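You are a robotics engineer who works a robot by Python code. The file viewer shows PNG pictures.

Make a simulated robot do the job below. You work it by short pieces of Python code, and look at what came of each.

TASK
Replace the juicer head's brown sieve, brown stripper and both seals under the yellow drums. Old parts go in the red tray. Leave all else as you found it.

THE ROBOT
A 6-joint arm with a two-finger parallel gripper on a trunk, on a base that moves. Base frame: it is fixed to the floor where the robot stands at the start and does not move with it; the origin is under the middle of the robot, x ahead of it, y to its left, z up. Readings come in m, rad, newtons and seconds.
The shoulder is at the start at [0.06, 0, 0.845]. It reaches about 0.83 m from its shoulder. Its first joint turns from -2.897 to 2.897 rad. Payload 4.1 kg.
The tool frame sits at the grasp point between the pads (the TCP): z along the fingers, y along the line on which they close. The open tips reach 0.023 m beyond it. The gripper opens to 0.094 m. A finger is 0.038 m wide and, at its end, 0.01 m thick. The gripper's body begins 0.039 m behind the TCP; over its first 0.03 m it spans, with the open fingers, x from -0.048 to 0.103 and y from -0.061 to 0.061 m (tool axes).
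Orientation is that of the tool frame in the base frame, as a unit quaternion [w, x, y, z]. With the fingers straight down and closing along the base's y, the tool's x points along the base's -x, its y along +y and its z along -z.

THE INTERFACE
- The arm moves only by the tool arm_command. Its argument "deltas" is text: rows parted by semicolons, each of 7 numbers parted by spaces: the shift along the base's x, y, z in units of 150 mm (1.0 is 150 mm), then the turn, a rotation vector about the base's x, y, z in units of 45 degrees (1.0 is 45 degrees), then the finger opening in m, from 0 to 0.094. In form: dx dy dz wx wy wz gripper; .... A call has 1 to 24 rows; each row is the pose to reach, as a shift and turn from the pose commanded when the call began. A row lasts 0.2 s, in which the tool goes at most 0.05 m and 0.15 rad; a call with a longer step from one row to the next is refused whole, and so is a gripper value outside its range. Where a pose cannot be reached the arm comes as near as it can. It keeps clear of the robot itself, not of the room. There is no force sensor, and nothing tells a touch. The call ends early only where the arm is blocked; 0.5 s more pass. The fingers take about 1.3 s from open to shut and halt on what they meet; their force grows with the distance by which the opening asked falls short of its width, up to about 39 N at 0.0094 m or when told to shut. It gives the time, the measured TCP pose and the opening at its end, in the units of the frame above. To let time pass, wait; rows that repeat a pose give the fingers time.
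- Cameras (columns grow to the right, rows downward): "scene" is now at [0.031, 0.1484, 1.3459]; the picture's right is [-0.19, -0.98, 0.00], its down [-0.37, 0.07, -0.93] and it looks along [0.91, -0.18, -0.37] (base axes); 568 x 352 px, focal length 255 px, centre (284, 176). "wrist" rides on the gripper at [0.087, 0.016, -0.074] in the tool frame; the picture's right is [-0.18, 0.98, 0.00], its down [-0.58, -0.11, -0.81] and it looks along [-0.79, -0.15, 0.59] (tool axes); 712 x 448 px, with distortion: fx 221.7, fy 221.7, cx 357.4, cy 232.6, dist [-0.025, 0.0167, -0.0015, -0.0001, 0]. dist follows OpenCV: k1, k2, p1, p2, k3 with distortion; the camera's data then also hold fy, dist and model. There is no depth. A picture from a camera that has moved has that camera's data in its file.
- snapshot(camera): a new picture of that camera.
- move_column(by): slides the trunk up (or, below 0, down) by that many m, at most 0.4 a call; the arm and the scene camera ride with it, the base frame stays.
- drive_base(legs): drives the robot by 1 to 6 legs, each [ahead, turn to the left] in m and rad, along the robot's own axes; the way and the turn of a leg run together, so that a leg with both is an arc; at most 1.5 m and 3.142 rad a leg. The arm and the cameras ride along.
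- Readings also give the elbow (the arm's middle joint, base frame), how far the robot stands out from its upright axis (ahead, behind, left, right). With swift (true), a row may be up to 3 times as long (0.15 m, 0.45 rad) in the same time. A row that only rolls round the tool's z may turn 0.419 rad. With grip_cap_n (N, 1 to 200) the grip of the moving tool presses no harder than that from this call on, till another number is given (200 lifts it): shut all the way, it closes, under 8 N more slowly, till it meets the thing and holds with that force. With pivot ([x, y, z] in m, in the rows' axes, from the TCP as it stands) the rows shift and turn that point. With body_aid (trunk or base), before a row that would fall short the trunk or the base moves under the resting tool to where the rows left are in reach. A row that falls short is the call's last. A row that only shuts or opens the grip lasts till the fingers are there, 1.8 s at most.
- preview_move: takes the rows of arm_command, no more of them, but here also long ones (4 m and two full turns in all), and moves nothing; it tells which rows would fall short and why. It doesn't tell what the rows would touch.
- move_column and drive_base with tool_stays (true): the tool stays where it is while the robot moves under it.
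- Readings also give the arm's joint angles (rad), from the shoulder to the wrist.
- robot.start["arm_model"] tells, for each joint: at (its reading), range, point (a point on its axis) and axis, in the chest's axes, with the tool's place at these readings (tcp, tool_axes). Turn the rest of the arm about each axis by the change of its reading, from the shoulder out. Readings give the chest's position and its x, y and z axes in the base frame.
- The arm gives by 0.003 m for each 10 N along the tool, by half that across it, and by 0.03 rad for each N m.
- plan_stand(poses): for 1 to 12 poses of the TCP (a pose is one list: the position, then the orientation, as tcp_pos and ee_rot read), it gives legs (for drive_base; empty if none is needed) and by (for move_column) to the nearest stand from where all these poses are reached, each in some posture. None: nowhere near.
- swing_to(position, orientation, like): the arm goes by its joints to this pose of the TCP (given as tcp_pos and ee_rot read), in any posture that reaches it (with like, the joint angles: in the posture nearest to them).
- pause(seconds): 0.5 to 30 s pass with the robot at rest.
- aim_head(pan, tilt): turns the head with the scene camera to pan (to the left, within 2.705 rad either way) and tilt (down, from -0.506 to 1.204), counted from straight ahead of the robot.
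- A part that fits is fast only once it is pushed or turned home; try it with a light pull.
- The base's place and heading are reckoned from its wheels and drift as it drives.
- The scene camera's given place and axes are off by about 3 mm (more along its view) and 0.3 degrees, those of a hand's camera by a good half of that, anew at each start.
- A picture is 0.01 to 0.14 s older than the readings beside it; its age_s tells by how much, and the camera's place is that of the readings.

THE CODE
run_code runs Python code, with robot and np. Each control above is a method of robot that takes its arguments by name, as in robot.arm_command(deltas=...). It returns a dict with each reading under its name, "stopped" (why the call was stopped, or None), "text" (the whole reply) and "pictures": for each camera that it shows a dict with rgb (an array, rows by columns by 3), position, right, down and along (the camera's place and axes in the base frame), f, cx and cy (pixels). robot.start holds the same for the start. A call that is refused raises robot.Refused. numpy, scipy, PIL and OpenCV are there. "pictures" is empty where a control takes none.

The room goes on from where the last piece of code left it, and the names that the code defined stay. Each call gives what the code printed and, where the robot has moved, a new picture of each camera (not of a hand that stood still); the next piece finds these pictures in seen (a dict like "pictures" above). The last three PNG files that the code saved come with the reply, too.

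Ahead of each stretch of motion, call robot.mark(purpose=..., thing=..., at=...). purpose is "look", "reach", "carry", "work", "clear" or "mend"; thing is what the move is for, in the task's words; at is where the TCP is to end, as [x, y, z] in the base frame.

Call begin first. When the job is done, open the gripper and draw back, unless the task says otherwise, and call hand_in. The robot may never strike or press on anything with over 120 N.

Request:
begin()

```text
The code runs in /workdir/runs/start0.
time: 0.0
tcp_pos: [0.1712, -0.3936, 1.0359]
ee_rot: [0.0, 0.0, 1.0, 0.0]
gripper_width: 0.0941
joint angles: [1.297, 0.131, 0.0, 1.36, 0.0, 1.651, -1.297]
elbow: [0.0827, -0.075, 1.1465]
trunk travel left (down, up): [-0.275, 0.315]
robot x, y, heading: [0.0013, -0.001, 0.002]
stands out: [0.255, 0.255, 0.274, 0.455]
chest position: [0.0001, 0.0008, 0.8443]
chest axes: [[1.0, 0.0, 0.0], [0.0, 1.0, 0.0], [0.0, 0.0, 1.0]]
head pan, tilt: [-0.195, 0.382]
at 0 s; pictures: scene, wrist
```

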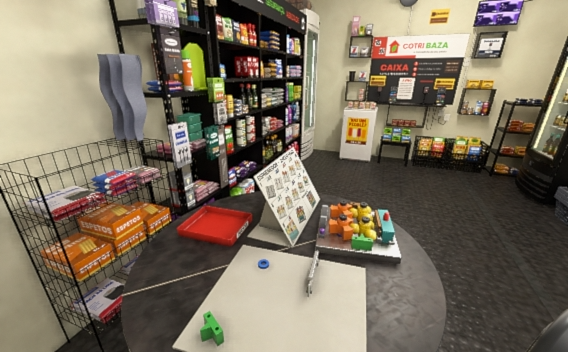

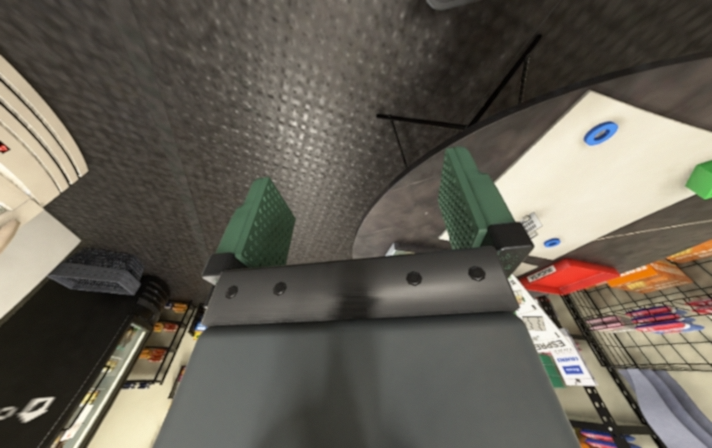

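```python
from PIL import Image
import numpy as np, cv2, json
print(robot.start.keys())
print(robot.start['arm_model'])
p=robot.start['pictures']
for k,v in p.items():
    print(k,{a:b for a,b in v.items() if a!='rgb'})
def crop(img,box,s,name):
    im=Image.fromarray(img).crop(box)
    im=im.resize((int(im.width*s),int(im.height*s)),Image.BICUBIC); im.save(name)
crop(p['scene']['rgb'],(160,130,440,352),4,'a.png')
crop(p['scene']['rgb'],(300,185,420,275),9,'b.png')
```

```text
dict_keys(['stopped', 'text', 'time', 'tcp_pos', 'ee_rot', 'gripper_width', 'joint angles', 'elbow', 'trunk travel left (down, up)', 'robot x, y, heading', 'stands out', 'chest position', 'chest axes', 'head pan, tilt', 'pictures', 'arm_model'])
{'at': [1.29643, 0.1316, 0.0, 1.35944, -0.00017, 1.65038, -1.29643], 'range': [[-2.86234, 2.86234], [-1.46608, 2.05949], [0.0, 0.0], [0.03491, 2.56563], [-2.86234, 2.86234], [-2.00713, 2.00713], [-3.00197, 3.00197]], 'point': [[0.06, 0.0, -0.1608], [0.06, 0.0, 0.0001], [0.0634, -0.0118, 0.0929], [0.0809, -0.074, 0.3048], [0.1092, -0.1747, 0.3495], [0.1711, -0.3944, 0.3677], [0.171, -0.3944, 0.2977]], 'axis': [[0.0, 0.0, -1.0], [0.9626, 0.2709, 0.0], [0.0, 0.0, 0.0], [0.9626, 0.2709, 0.0], [0.27, -0.9596, 0.0796], [0.9626, 0.2709, -0.0001], [-0.0001, 0.0, -1.0]], 'slides': [False, False, False, False, False, False, False], 'tcp': [0.171, -0.3945, 0.1907], 'tool_axes': [[-1.0, 0.0, 0.0001], [0.0, 1.0, 0.0], [-0.0001, 0.0, -1.0]]}
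scene {'position': array([0.031 , 0.1484, 1.3459]), 'right': array([-0.1939, -0.981 ,  0.    ]), 'down': array([-0.3665,  0.0725, -0.9276]), 'along': array([ 0.91  , -0.1798, -0.3736]), 'f': 255.4, 'cx': 284.0, 'cy': 176.0, 'age_s': 0.029}
wrist {'position': array([ 0.0854, -0.3785,  1.1105]), 'right': array([1.844e-01, 9.828e-01, 5.000e-04]), 'down': array([ 0.5815, -0.1095,  0.8061]), 'along': array([ 0.7924, -0.1483, -0.5918]), 'f': 221.7, 'cx': 357.4, 'cy': 232.6, 'fy': 221.7, 'dist': array([-0.025 ,  0.0167, -0.0015, -0.0001,  0.    ]), 'model': 'radial', 'age_s': 0.044}
at 0 s; pictures: a.png, b.png
```

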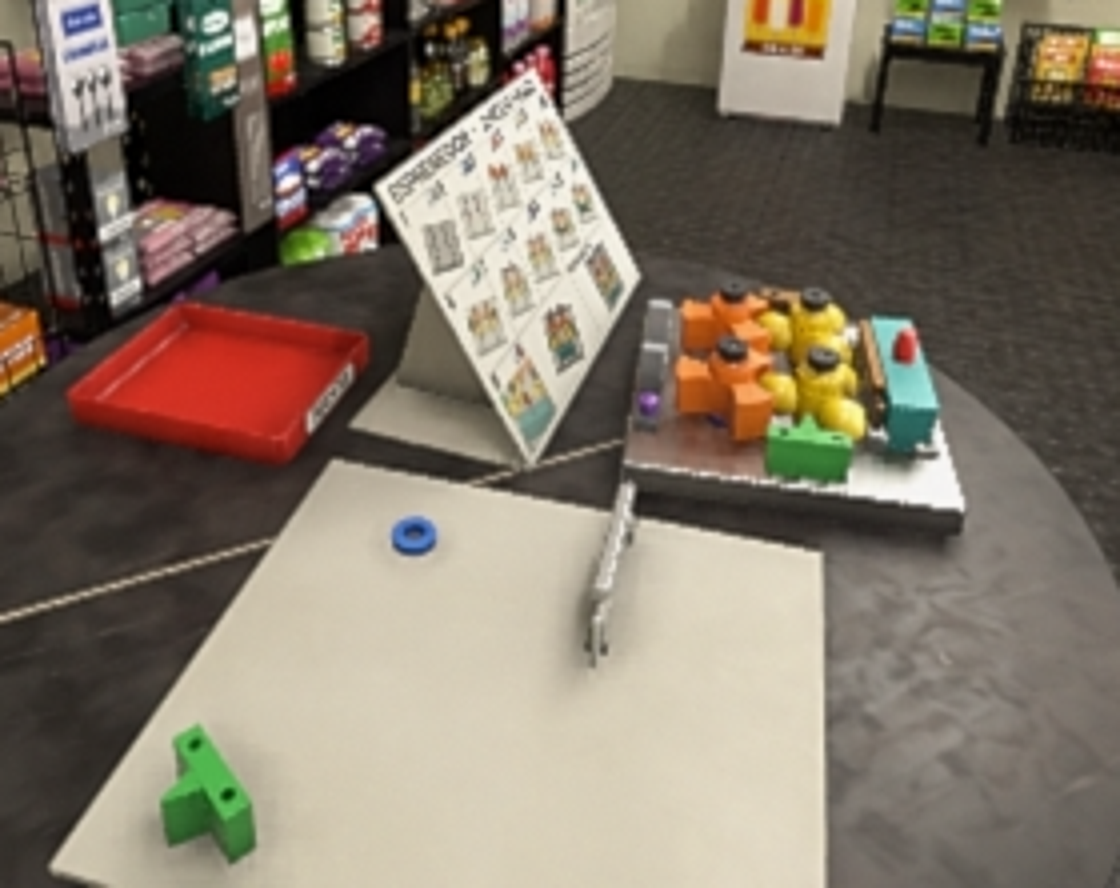

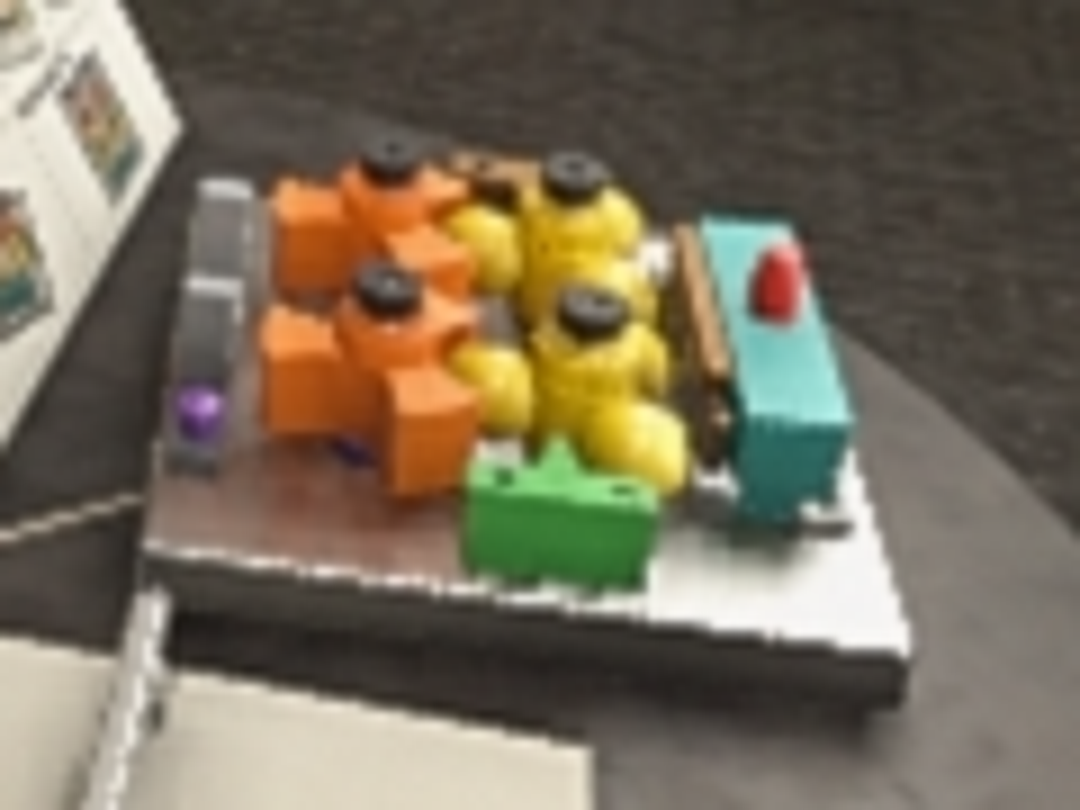

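```python
robot.mark(purpose="look", thing="spare parts on the mat", at=[0.1712,-0.3936,1.0359])
r=robot.aim_head(pan=-0.195, tilt=0.85)
print(r['text'])
s1=robot.snapshot(camera='scene')
print(s1.keys())
v=s1['pictures']['scene']; print({a:b for a,b in v.items() if a!='rgb'})
crop(v['rgb'],(0,0,568,352),2.5,'a.png')
```

```text
time: 1.3
tcp_pos: [0.1711, -0.3936, 1.0359]
ee_rot: [0.0, 0.0, 1.0, 0.0]
gripper_width: 0.0941
joint angles: [1.297, 0.131, 0.0, 1.36, 0.0, 1.651, -1.297]
elbow: [0.0827, -0.075, 1.1465]
trunk travel left (down, up): [-0.275, 0.315]
robot x, y, heading: [0.0013, -0.001, 0.002]
stands out: [0.255, 0.255, 0.275, 0.456]
chest position: [0.0001, 0.0008, 0.8443]
chest axes: [[1.0, 0.0, 0.0], [0.0, 1.0, 0.0], [0.0, 0.0, 1.0]]
head pan, tilt: [-0.195, 0.85]
dict_keys(['stopped', 'text', 'taken', 'pictures'])
{'position': array([0.0167, 0.1512, 1.3053]), 'right': array([-0.1939, -0.981 ,  0.    ]), 'down': array([-0.7367,  0.1456, -0.6603]), 'along': array([ 0.6478, -0.128 , -0.751 ]), 'f': 255.4, 'cx': 284.0, 'cy': 176.0, 'age_s': 0.041}
at 1 s; pictures: scene, wrist, a.png
```

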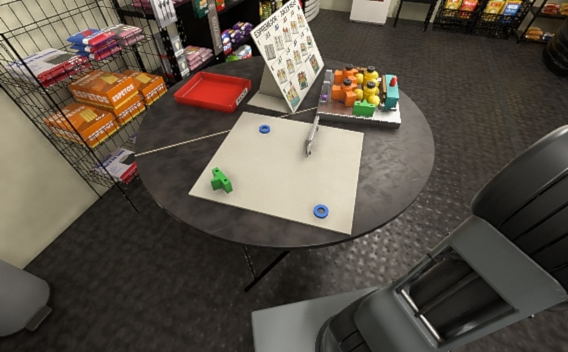

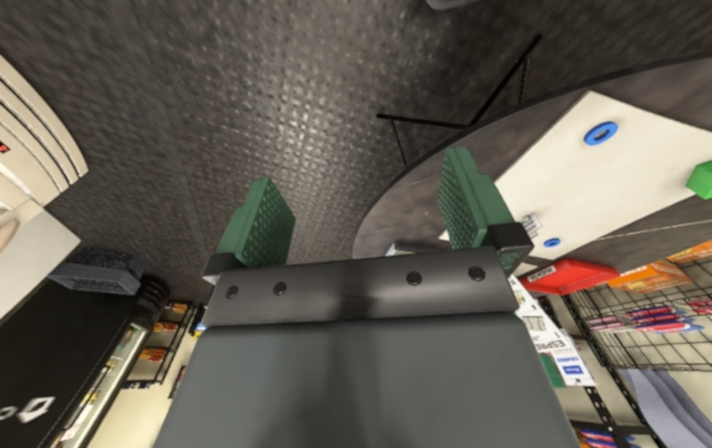

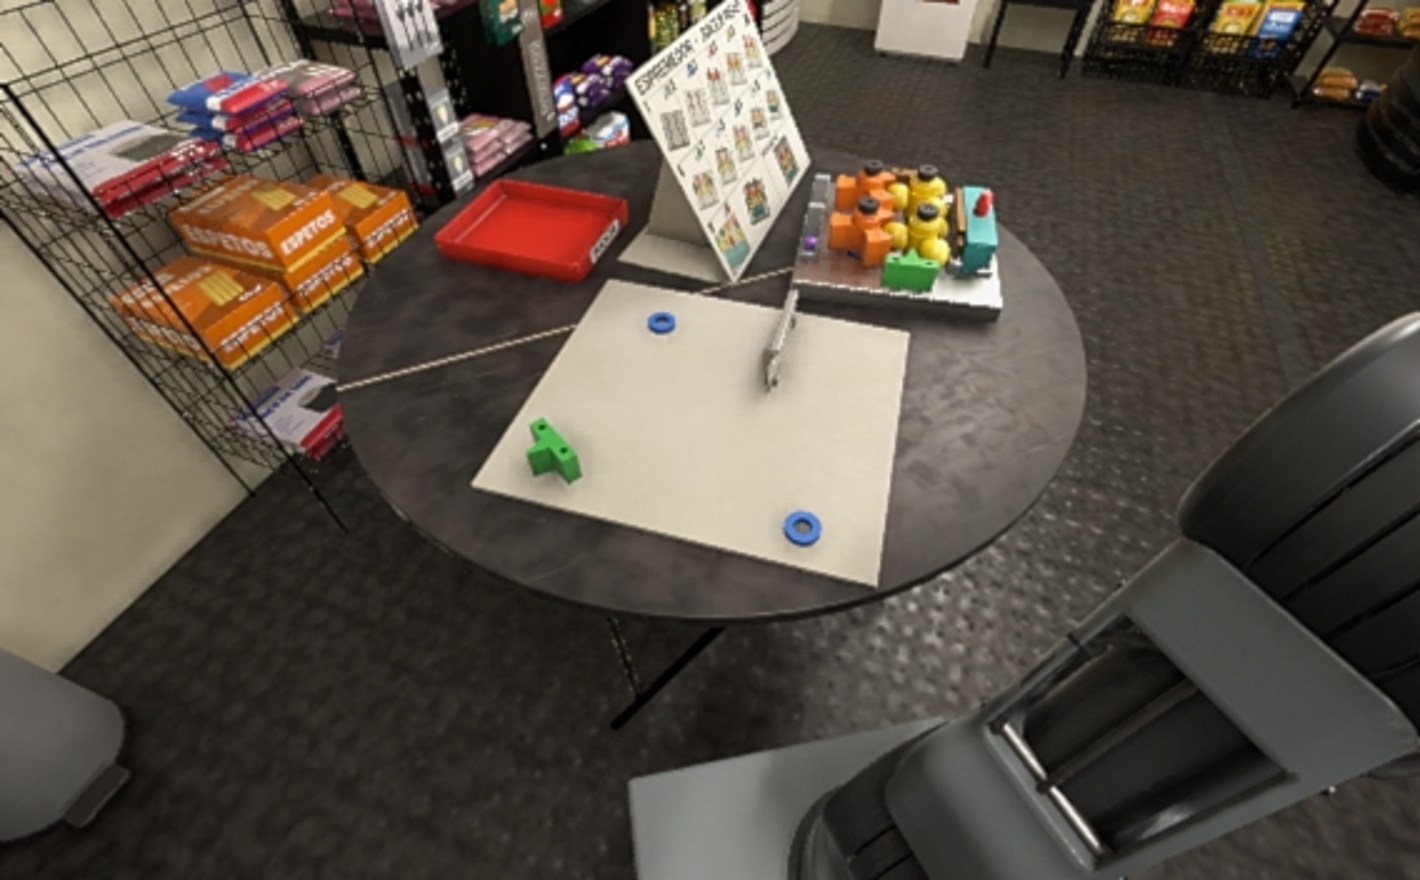

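```python
from scipy.spatial.transform import Rotation as Rot
def ray(c,u,v):
    if 'dist' in c:
        K=np.array([[c['f'],0,c['cx']],[0,c['fy'],c['cy']],[0,0,1.]])
        x,y=cv2.undistortPointsIter(np.array([[[u,v]]],float),K,np.array(c['dist'],float),None,None,(cv2.TERM_CRITERIA_COUNT|cv2.TERM_CRITERIA_EPS,100,1e-9))[0,0]
    else:
        x,y=(u-c['cx'])/c['f'],(v-c['cy'])/c['f']
    d=c['along']+x*c['right']+y*c['down']
    return np.array(c['position']),d/np.linalg.norm(d)
def onz(c,u,v,z):
    o,d=ray(c,u,v); return o+d*(z-o[2])/d[2]
def tri(*obs):
    A=np.zeros((3,3));b=np.zeros(3);rs=[]
    for c,u,v in obs:
        o,d=ray(c,u,v);M=np.eye(3)-np.outer(d,d);A+=M;b+=M@o;rs.append((o,M))
    p=np.linalg.solve(A,b)
    return p,[float(np.linalg.norm(M@(p-o))) for o,M in rs]
def proj(c,P):
    P=np.atleast_2d(P)-c['position']
    z=P@c['along'];x=P@c['right']/z;y=P@c['down']/z
    if 'dist' in c:
        k1,k2,p1,p2,k3=c['dist'];r2=x*x+y*y;g=1+k1*r2+k2*r2**2+k3*r2**3
        x,y=x*g+2*p1*x*y+p2*(r2+2*x*x),y*g+p1*(r2+2*y*y)+2*p2*x*y
    return np.stack([c['cx']+c['f']*x,c['cy']+c.get('fy',c['f'])*y],1)
S1=s1['pictures']['scene'];W0=seen['wrist'];S0=robot.start['pictures']['scene']
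print(tri((S1,321,211.3),(W0,600.5,133.5)))
print(tri((S1,264.5,129),(W0,551.5,242.5)))
print(tri((S1,351/1.0,233),(W0,590,90)))
np.set_printoptions(precision=4,suppress=True)
```

```text
(array([ 0.35798325, -0.01283651,  0.75469917]), [0.0023400605012637602, 0.002340060501263709])
(array([0.71602356, 0.08113347, 0.75432501]), [0.00044399425141883233, 0.0004439942514189078])
(array([ 0.28540611, -0.06763603,  0.74847056]), [0.0005603729278028087, 0.000560372927802834])
at 1 s; pictures: none, as the robot has not moved
```

```python
from PIL import ImageDraw
def topdown(c,z,xr,yr,res,name,grid=0.1):
    xs=np.arange(xr[1],xr[0],-res);ys=np.arange(yr[1],yr[0],-res)
    X,Y=np.meshgrid(xs,ys,indexing='ij')
    P=np.stack([X.ravel(),Y.ravel(),np.full(X.size,z)],1)
    uv=proj(c,P).astype(np.float32)
    im=cv2.remap(c['rgb'],uv[:,0].reshape(X.shape),uv[:,1].reshape(X.shape),cv2.INTER_CUBIC)
    im=Image.fromarray(im);d=ImageDraw.Draw(im)
    if grid:
        for x in np.arange(np.ceil(xr[0]/grid)*grid,xr[1],grid):
            r=(xr[1]-x)/res;d.line([(0,r),(im.width,r)],fill=(0,255,255),width=1);d.text((2,r),'%.2f'%x,fill=(255,255,0))
        for y in np.arange(np.ceil(yr[0]/grid)*grid,yr[1],grid):
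            r=(yr[1]-y)/res;d.line([(r,0),(r,im.height)],fill=(0,255,255),width=1);d.text((r+2,2),'%.2f'%y,fill=(255,255,0))
    im.save(name)
topdown(S1,0.748,(0.1,1.4),(-0.7,0.7),0.0012,'a.png')
```

```text
at 1 s; pictures: a.png
```

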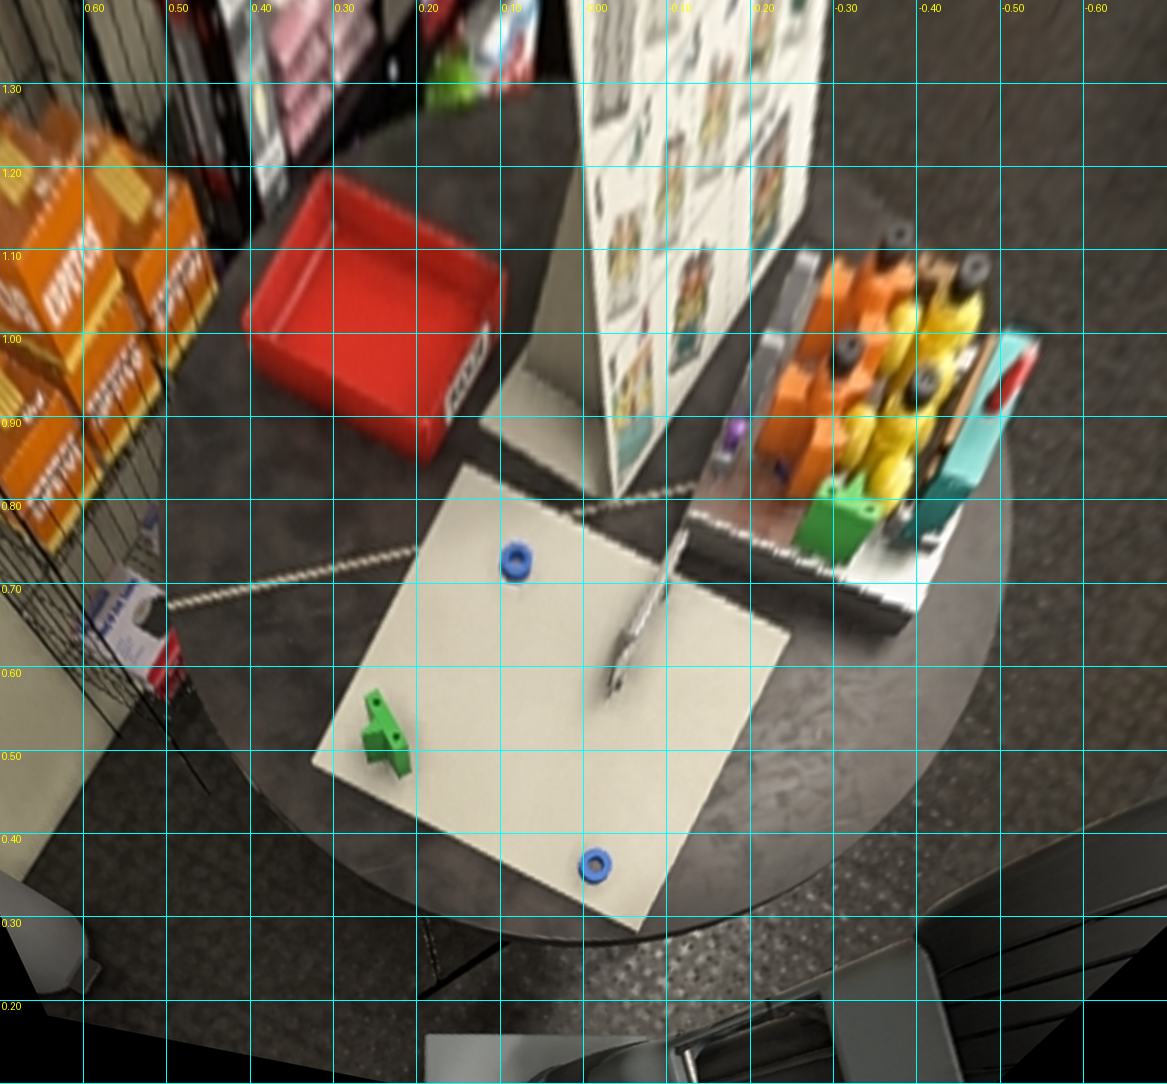

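```python
robot.mark(purpose="look", thing="floor beside the table", at=[0.1712,-0.3936,1.0359])
r=robot.aim_head(pan=-0.95, tilt=0.6)
S2=robot.snapshot(camera='scene')['pictures']['scene']
crop(S2['rgb'],(0,0,568,352),2,'a.png')
topdown(W0,0.0,(-0.5,2.5),(-2.2,0.8),0.003,'b.png',0.5)
topdown(S2,0.0,(-0.5,2.5),(-2.2,0.8),0.003,'c.png',0.5)
```

```text
at 3 s; pictures: scene, wrist, a.png, b.png, c.png
```

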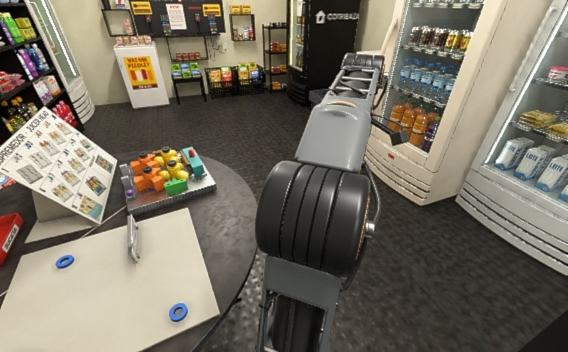

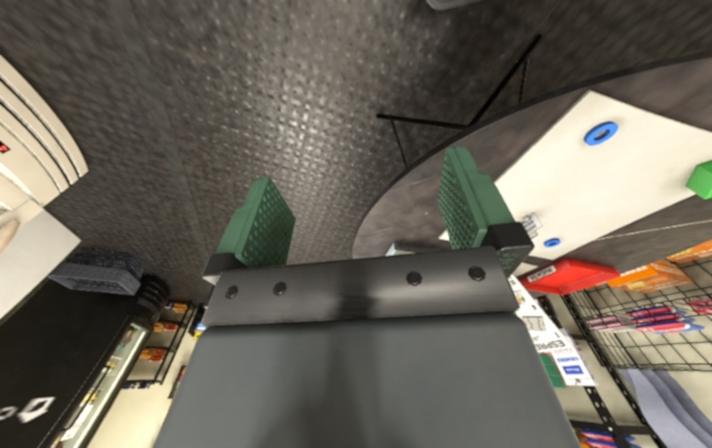

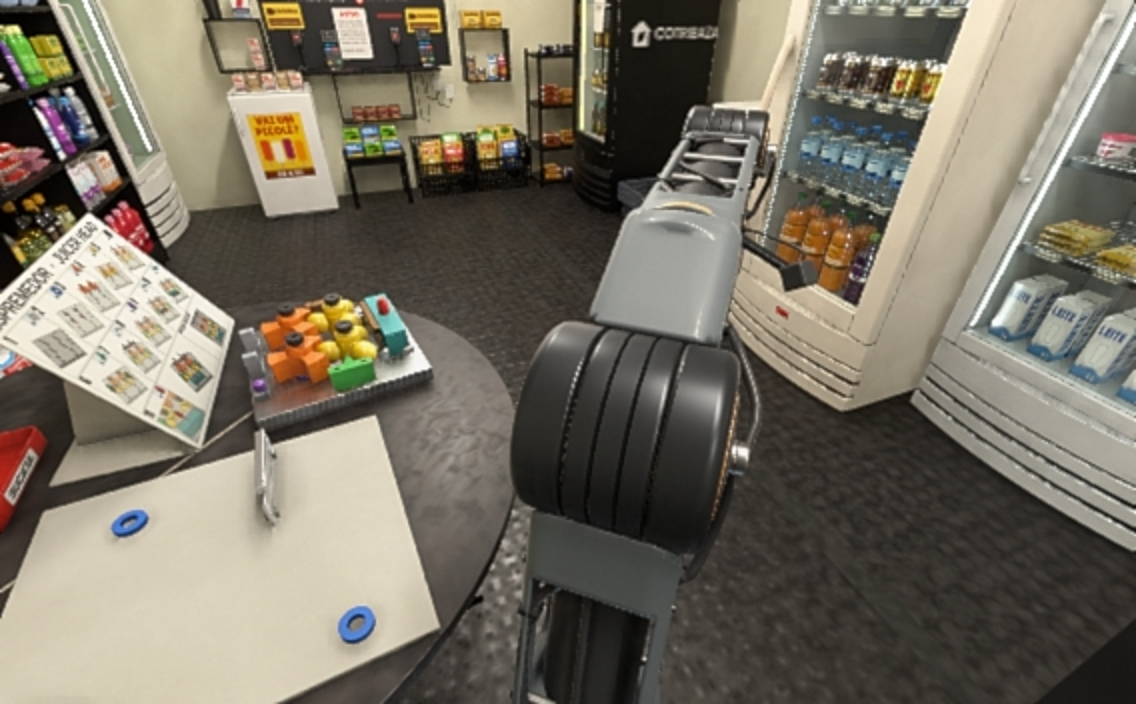

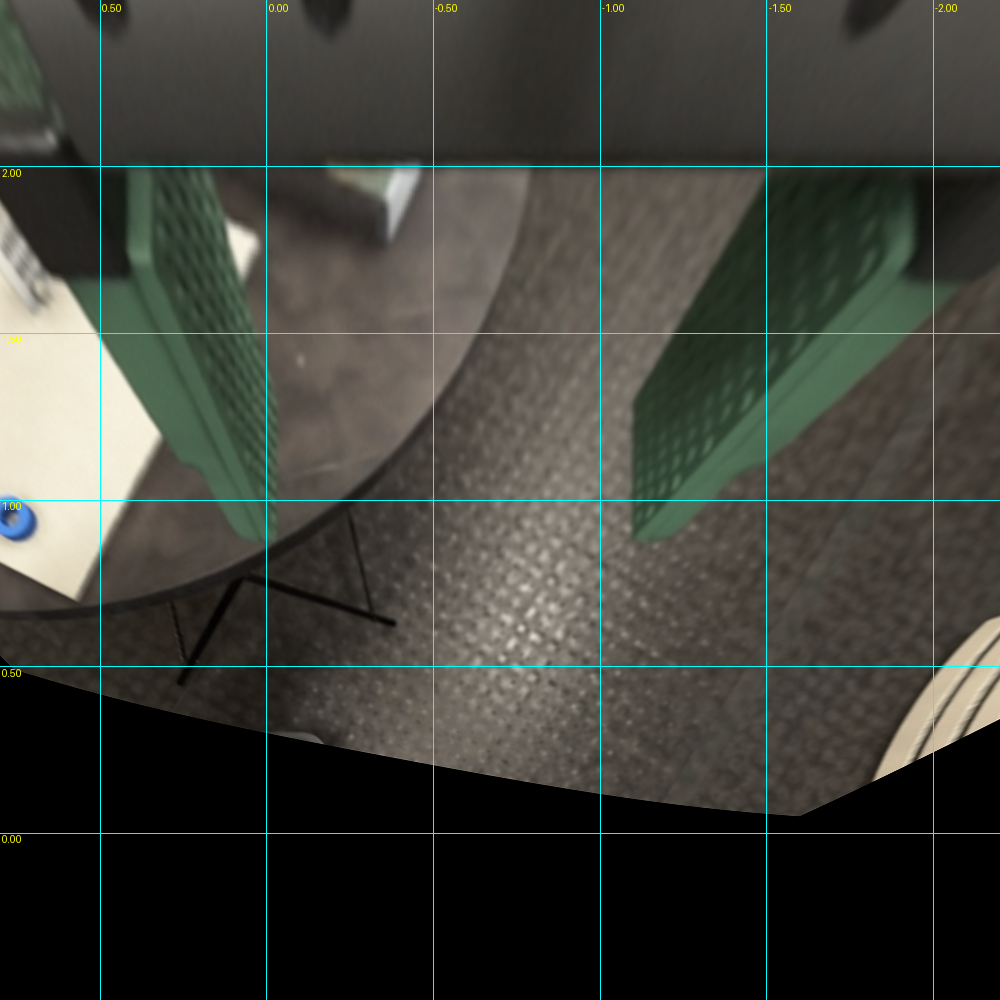

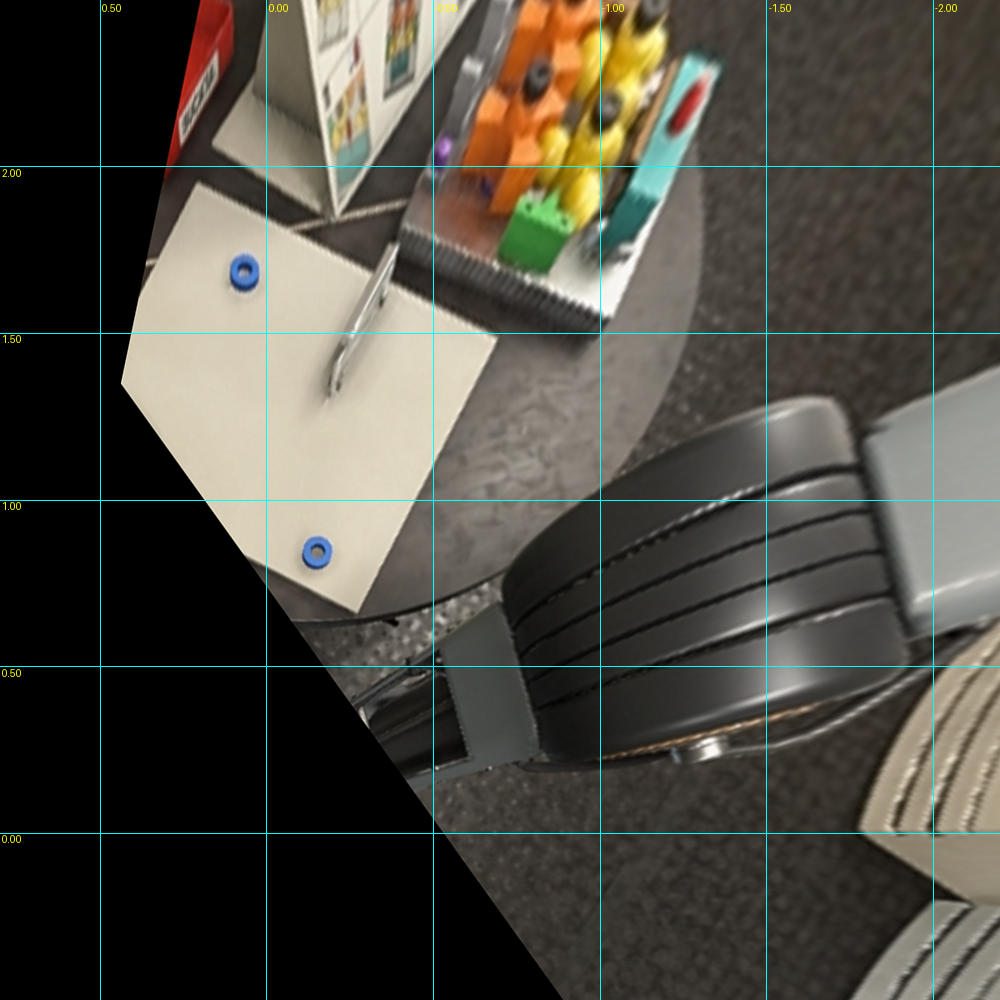

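```python
# table rim fit
pts=[(340,385),(380,497),(440,555),(560,603),(700,616),(860,597),(960,553),(1040,490),(1085,380),(1070,300),(1020,238),(370,295),(420,222)]
P=np.array([onz(S1,u/2.5,v/2.5,0.748)[:2] for u,v in pts])
A=np.c_[2*P,np.ones(len(P))];sol=np.linalg.lstsq(A,(P**2).sum(1),rcond=None)[0]
TC=sol[:2];TR=np.sqrt(sol[2]+TC@TC);print(TC,TR,np.linalg.norm(P-TC,axis=1))
dn=[0,0,1,0]
def ps(poses):
    try:
        r=robot.plan_stand(poses=poses); return r['text']
    except Exception as e: return repr(e)
for name,poses in dict(
  centre=[[0.785,0,0.80]+dn],
  tray=[[0.98,0.23,0.80]+dn],
  juicer=[[0.80,-0.3,0.80]+dn,[0.98,-0.38,0.80]+dn],
  jm=[[0.80,-0.3,0.80]+dn,[0.98,-0.38,0.80]+dn,[0.5,0.23,0.78]+dn,[0.716,0.08,0.78]+dn],
  jt=[[0.80,-0.3,0.80]+dn,[0.98,-0.38,0.80]+dn,[0.98,0.2,0.80]+dn],
  ).items():
    print(name,ps(poses))
```

```text
[ 0.7827 -0.0029] 0.5125911448728336 [0.5086 0.5173 0.5223 0.518  0.5107 0.5108 0.5077 0.509  0.5092 0.5161
 0.5162 0.4966 0.5205]
centre legs: [[0.0, -0.321], [0.2372, 0.0], [0.0, 0.583]]
by: 0.0
tray legs: [[0.0, 0.785], [0.8485, 0.0], [0.0, -0.785]]
by: 0.0
juicer legs: [[0.0, -0.909], [0.8551, 0.0], [0.0, 0.909]]
by: 0.0
jm legs: None
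by: None
jt legs: None
by: None
at 3 s; pictures: scene, wrist
```

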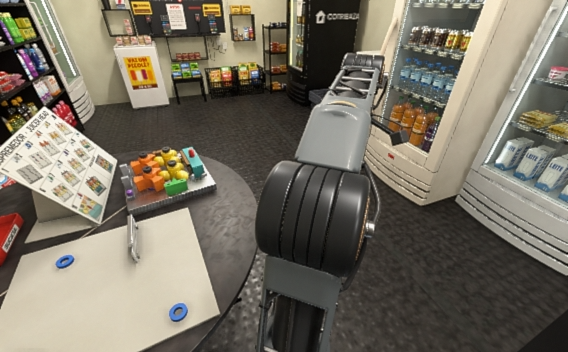

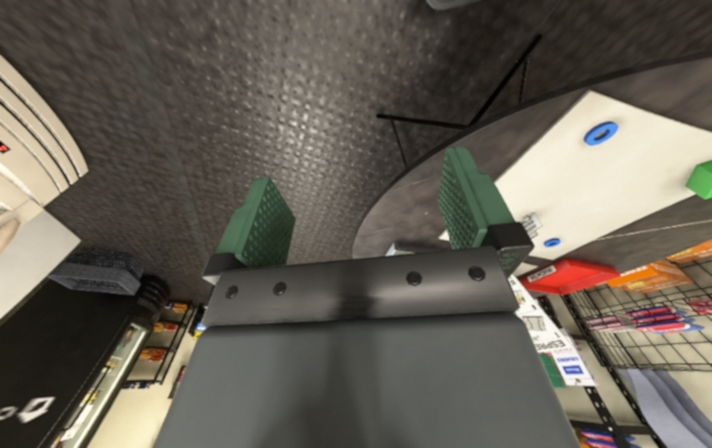

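```python
topdown(S1,0.0,(-0.3,2.7),(-1.2,1.8),0.003,'a.png',0.5)
# chart corners seen in S1
for nm,(u,v) in dict(bl=(735,281),br=(811,160)).items(): print(nm,onz(S1,u/2.5,v/2.5,0.75))
def rect(c,quad,size,name):
    H=cv2.getPerspectiveTransform(np.float32([[0,0],[size[0],0],size,[0,size[1]]]),np.float32(quad))
    im=cv2.warpPerspective(c['rgb'],H,size,flags=cv2.INTER_CUBIC|cv2.WARP_INVERSE_MAP)
    Image.fromarray(im).save(name);return im
rect(S0,[(253,176.5),(293,147),(320,198.5),(292,246)],(1000,800),'b.png')
```

```text
bl [ 0.7965 -0.0407  0.75  ]
br [ 1.1481 -0.2664  0.75  ]
at 3 s; pictures: a.png, b.png
```

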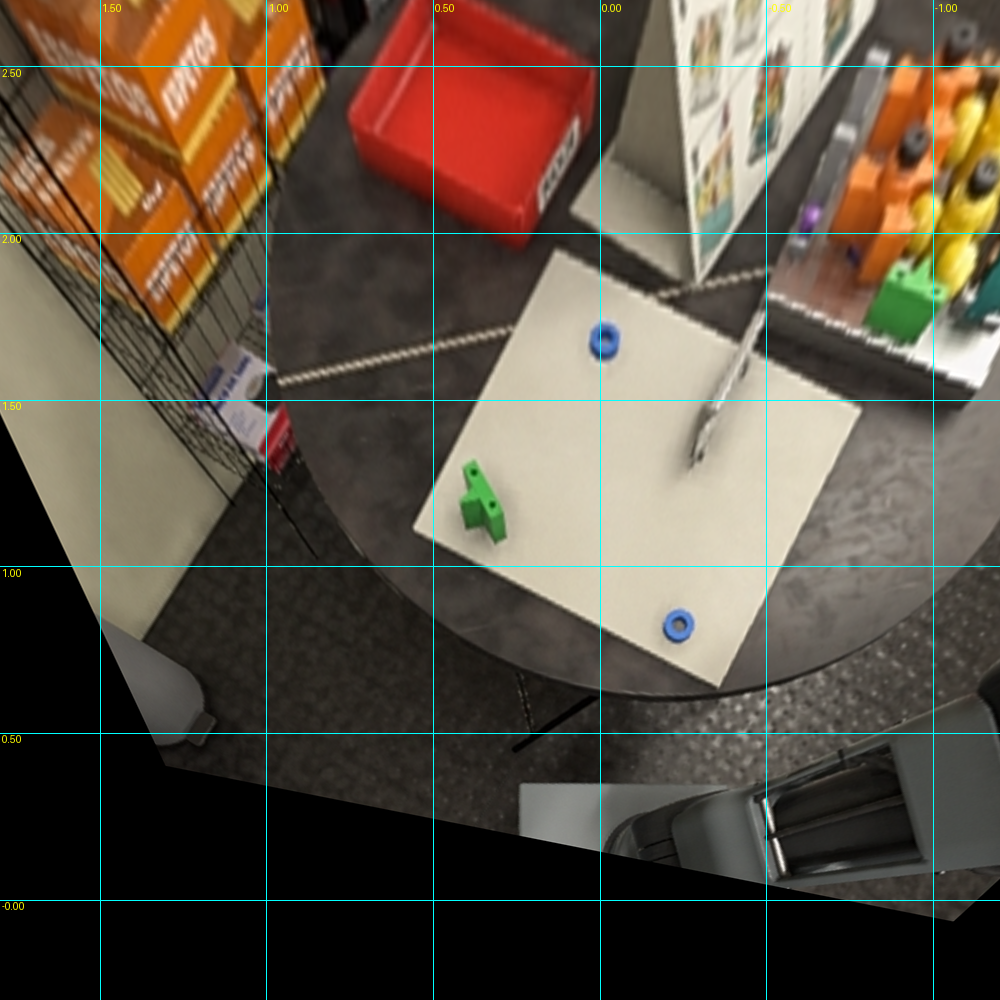

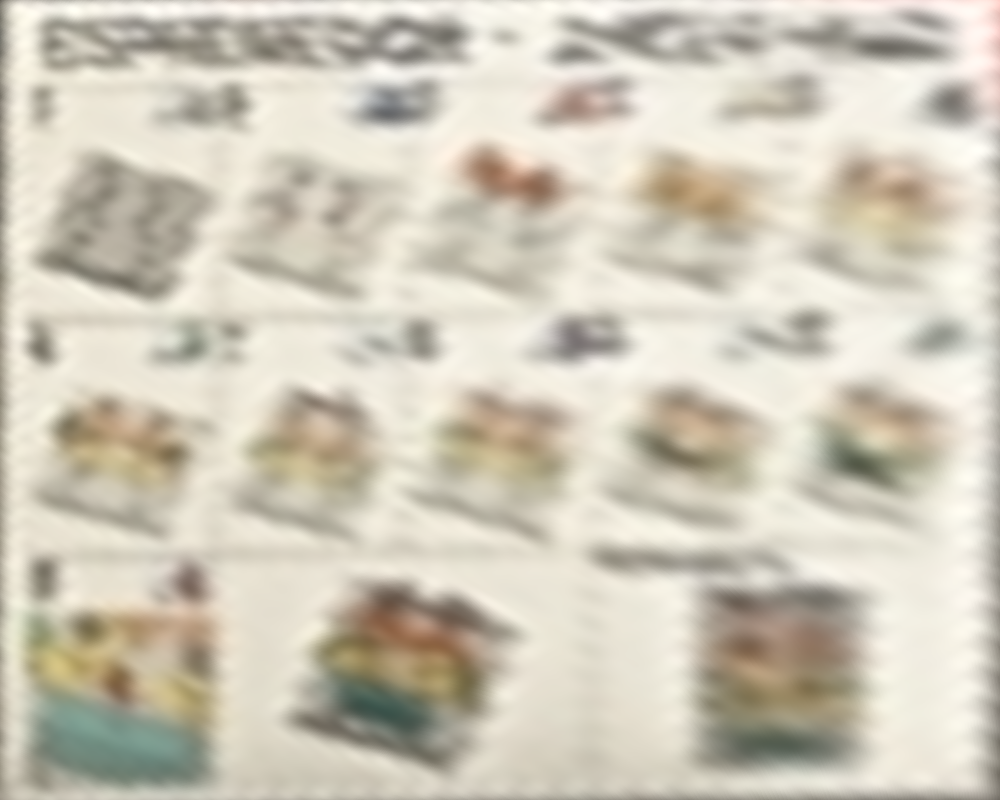

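```python
def show(r):
    print('t',r['time'],'tcp',np.round(r['tcp_pos'],4),'q',np.round(r['ee_rot'],4),'w',r['gripper_width'],'base',r['robot x, y, heading'],'J',r['joint angles'],'chest z',r['chest position'][2],'stopped',r['stopped'])
robot.mark(purpose="reach", thing="juicer head", at=[0.94,-0.77,1.036])
th=np.radians(70)
r=robot.drive_base(legs=[[0,np.pi/2],[-0.783*th,th],[0,-np.radians(98)]])
show(r)
r=robot.aim_head(pan=-0.35,tilt=0.72)
S3=robot.snapshot(camera='scene')['pictures']['scene']
crop(S3['rgb'],(140,40,420,280),4.5,'a.png')
```

```text
t 15.7 tcp [ 0.8831 -0.8244  1.035 ] q [ 0.    -0.479  0.878  0.   ] w 0.0941 base [0.4593, -0.7548, 0.997] J [1.297, 0.131, 0.0, 1.363, 0.0, 1.649, -1.297] chest z 0.8454 stopped None
at 17 s; pictures: scene, wrist, a.png
```

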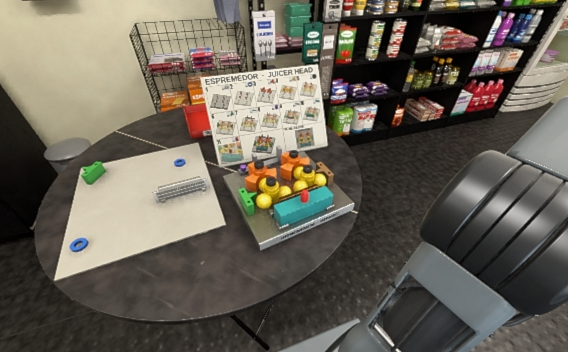

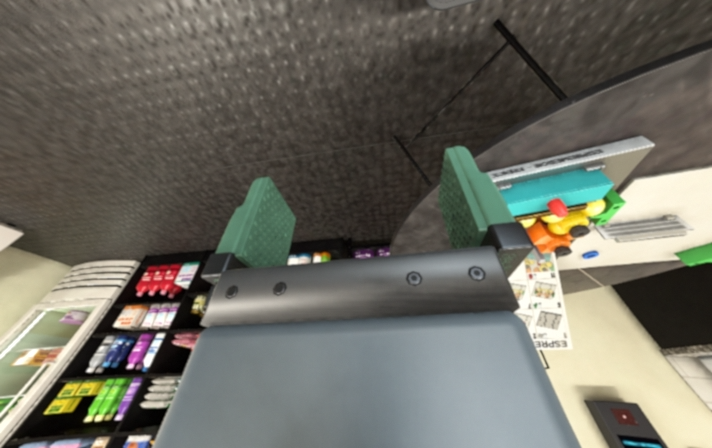

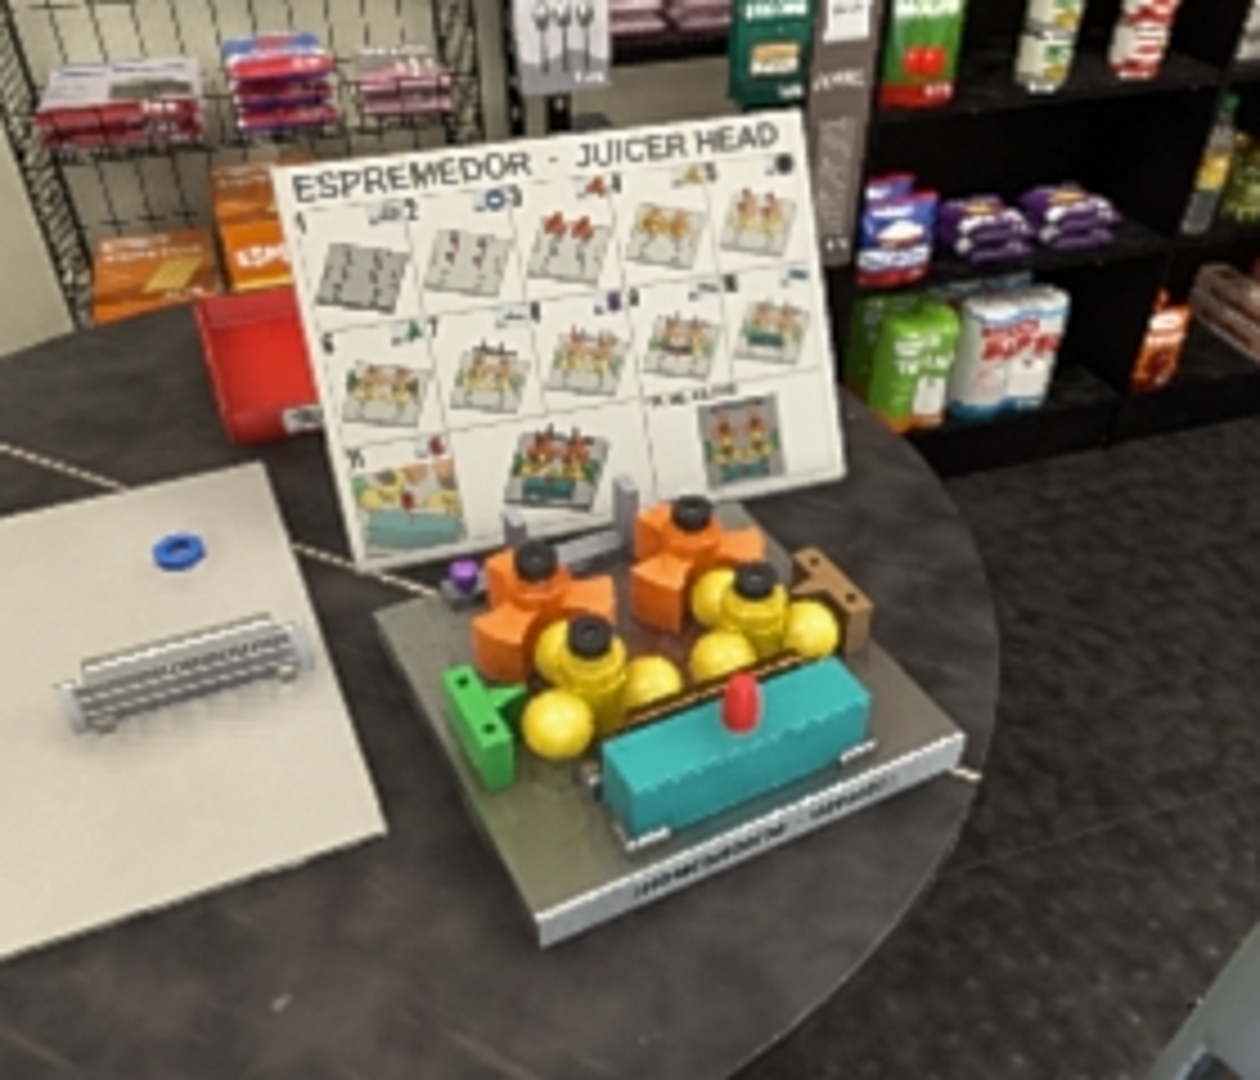

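```python
def snap(cam,n=1):
    cs=[robot.snapshot(camera=cam)['pictures'][cam] for i in range(n)]
    c=dict(cs[-1]); c['rgb']=np.clip(np.mean([x['rgb'].astype(float) for x in cs],0)+0.5,0,255).astype(np.uint8)
    return c
S3=snap('scene',6); W3=snap('wrist',4)
topdown(S3,0.748,(0.2,1.35),(-0.65,0.5),0.001,'a.png')
rect(S3,[(201,77),(318,64.5),(328,146),(219.5,167)],(1260,930),'b.png')
crop(S3['rgb'],(210,135,365,255),8,'c.png')
```

```text
at 17 s; pictures: a.png, b.png, c.png
```

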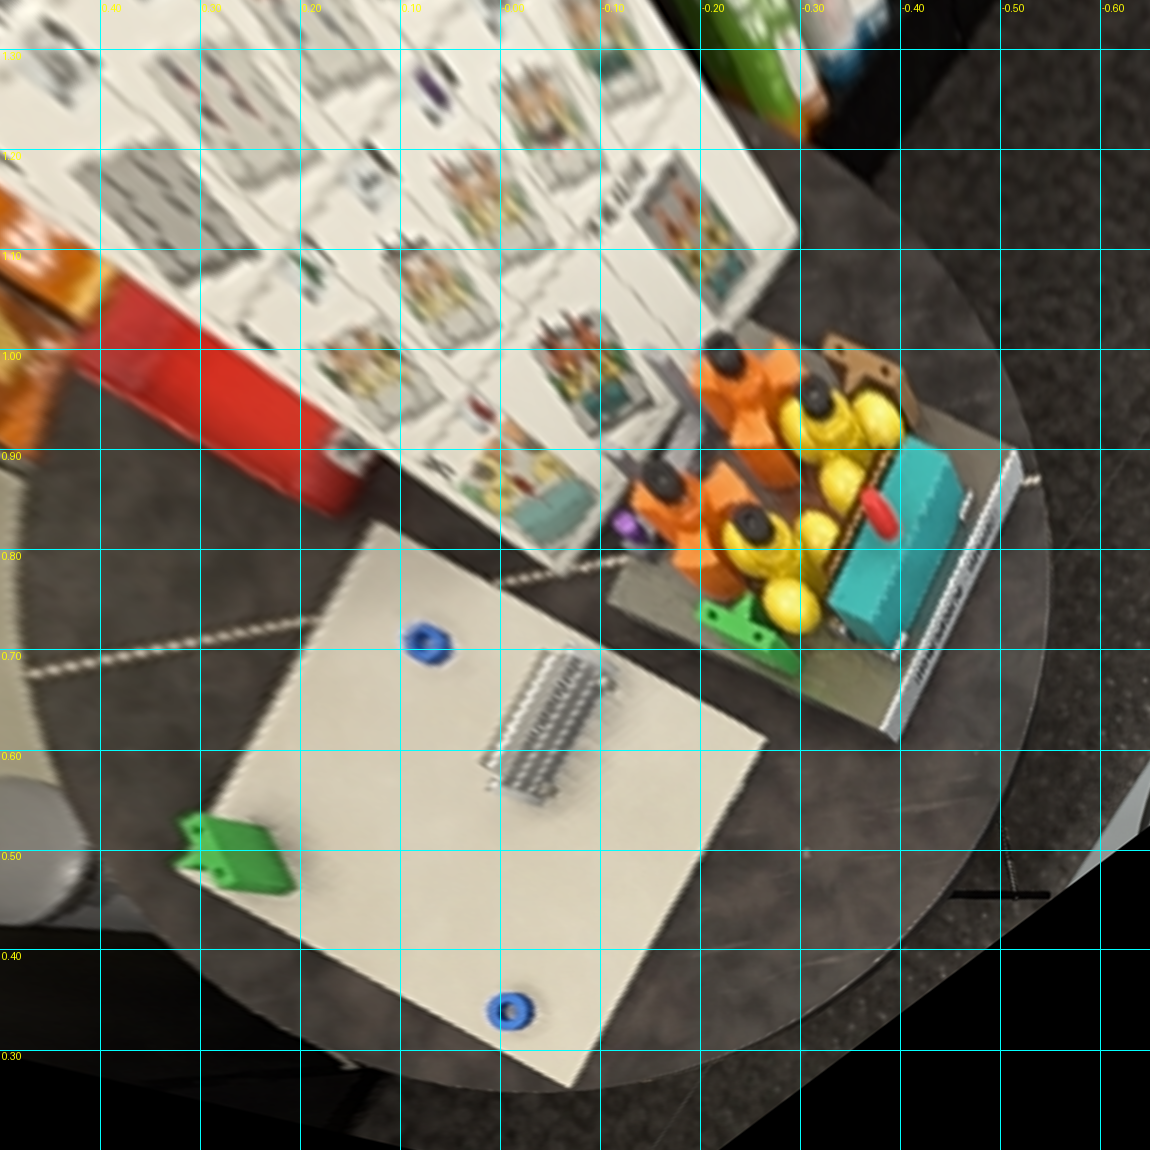

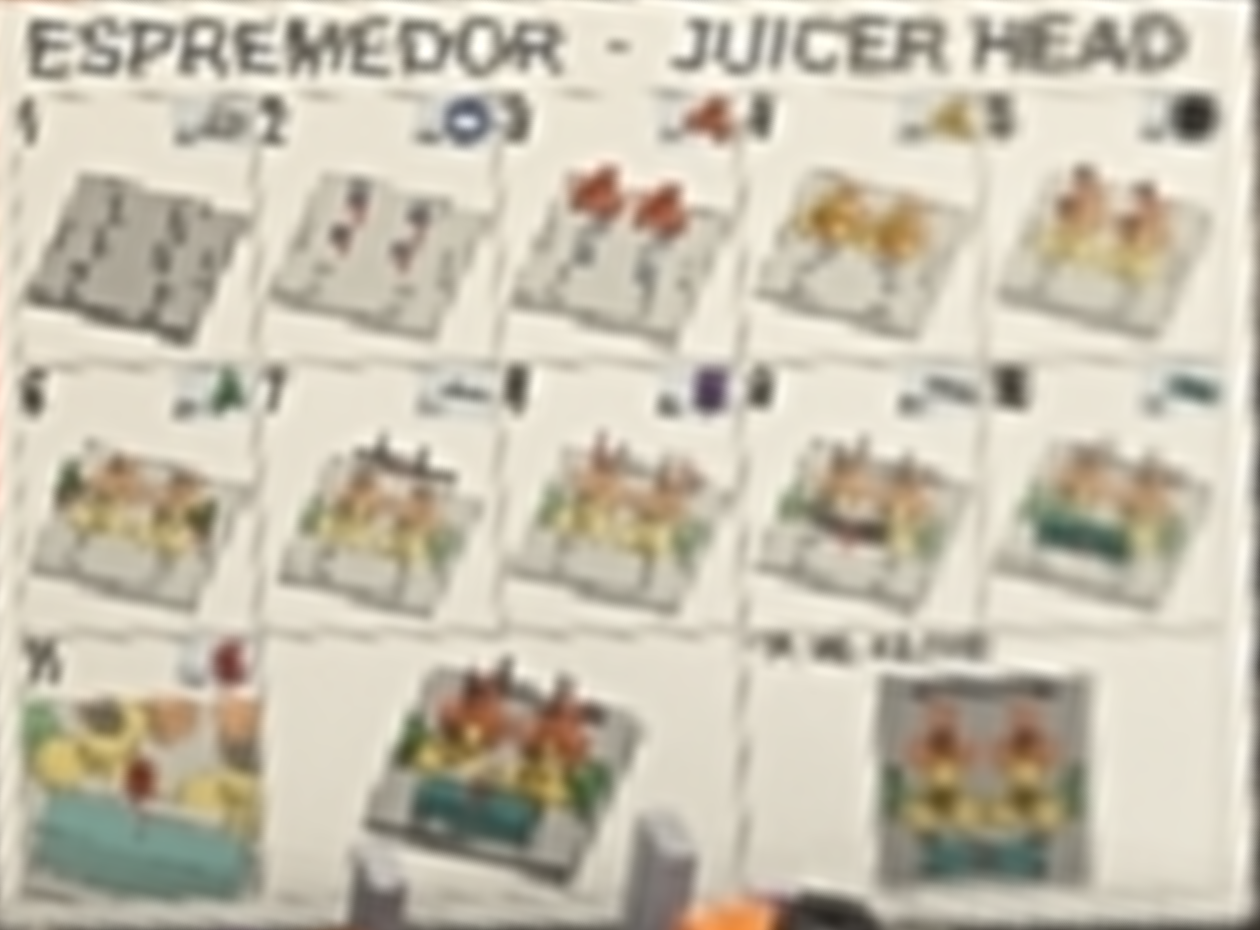

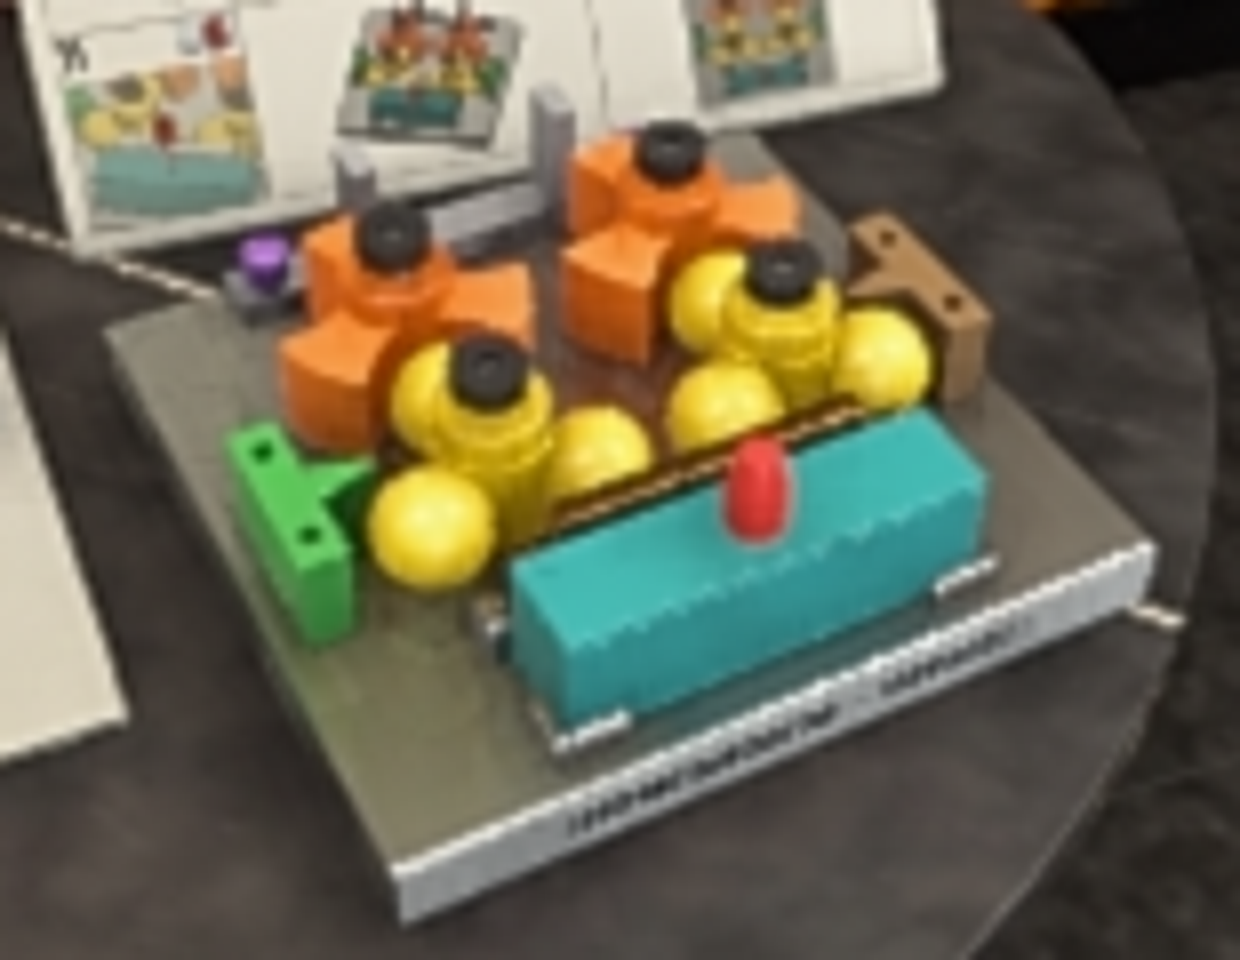

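```python
from scipy.optimize import least_squares
bl=onz(S3,219.5,167,0.75);br=onz(S3,328,146,0.75)
cx_=(br-bl)/np.linalg.norm(br-bl);cy_=np.cross([0,0,1],cx_)
def f(p):
    d=cy_*p[0]+np.array([0,0,p[1]])
    return (proj(S3,np.array([bl+d,br+d]))-np.array([(201,77),(318,64.5)])).ravel()
s=least_squares(f,[0.1,0.25]);print(bl,br,np.linalg.norm(br-bl),cx_,s.x,s.fun)
CH=dict(bl=bl,br=br,up=cy_*s.x[0]+np.array([0,0,s.x[1]]))
crop(W3['rgb'],(470,120,712,280),5,'a.png')
b=onz(S3,260.6,250.6,0.748);print(b)
for z in (0.768,0.772,0.776):
    A=onz(S3,260,243.5,z);B=onz(S3,354.4,203.1,z);C=onz(S3,223.1,176.6,z)
    print(z,A,B,C,np.linalg.norm(B-A),np.linalg.norm(C-A),np.degrees(np.arctan2(*(B-A)[1::-1])),np.degrees(np.arctan2(*(C-A)[1::-1])))
```

```text
[ 0.7727 -0.0658  0.75  ] [ 1.1144 -0.3053  0.75  ] 0.4172318485654014 [ 0.8188 -0.5741  0.    ] [0.1525 0.2589] [-0.7169  0.3441 -0.0243 -0.2076]
[ 0.6077 -0.3987  0.748 ]
0.768 [ 0.6132 -0.3935  0.768 ] [ 0.8815 -0.5226  0.768 ] [ 0.7327 -0.1313  0.768 ] 0.29772608267769046 0.28822457534978824 -25.687127623910136 65.50586452506985
0.772 [ 0.6113 -0.3955  0.772 ] [ 0.8777 -0.5236  0.772 ] [ 0.73   -0.1351  0.772 ] 0.2955525029538162 0.2861203623521625 -25.687127623910147 65.50586452506985
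0.776 [ 0.6094 -0.3975  0.776 ] [ 0.8738 -0.5246  0.776 ] [ 0.7272 -0.139   0.776 ] 0.2933789232299418 0.2840161493545368 -25.68712762391013 65.50586452506985
at 17 s; pictures: a.png
```

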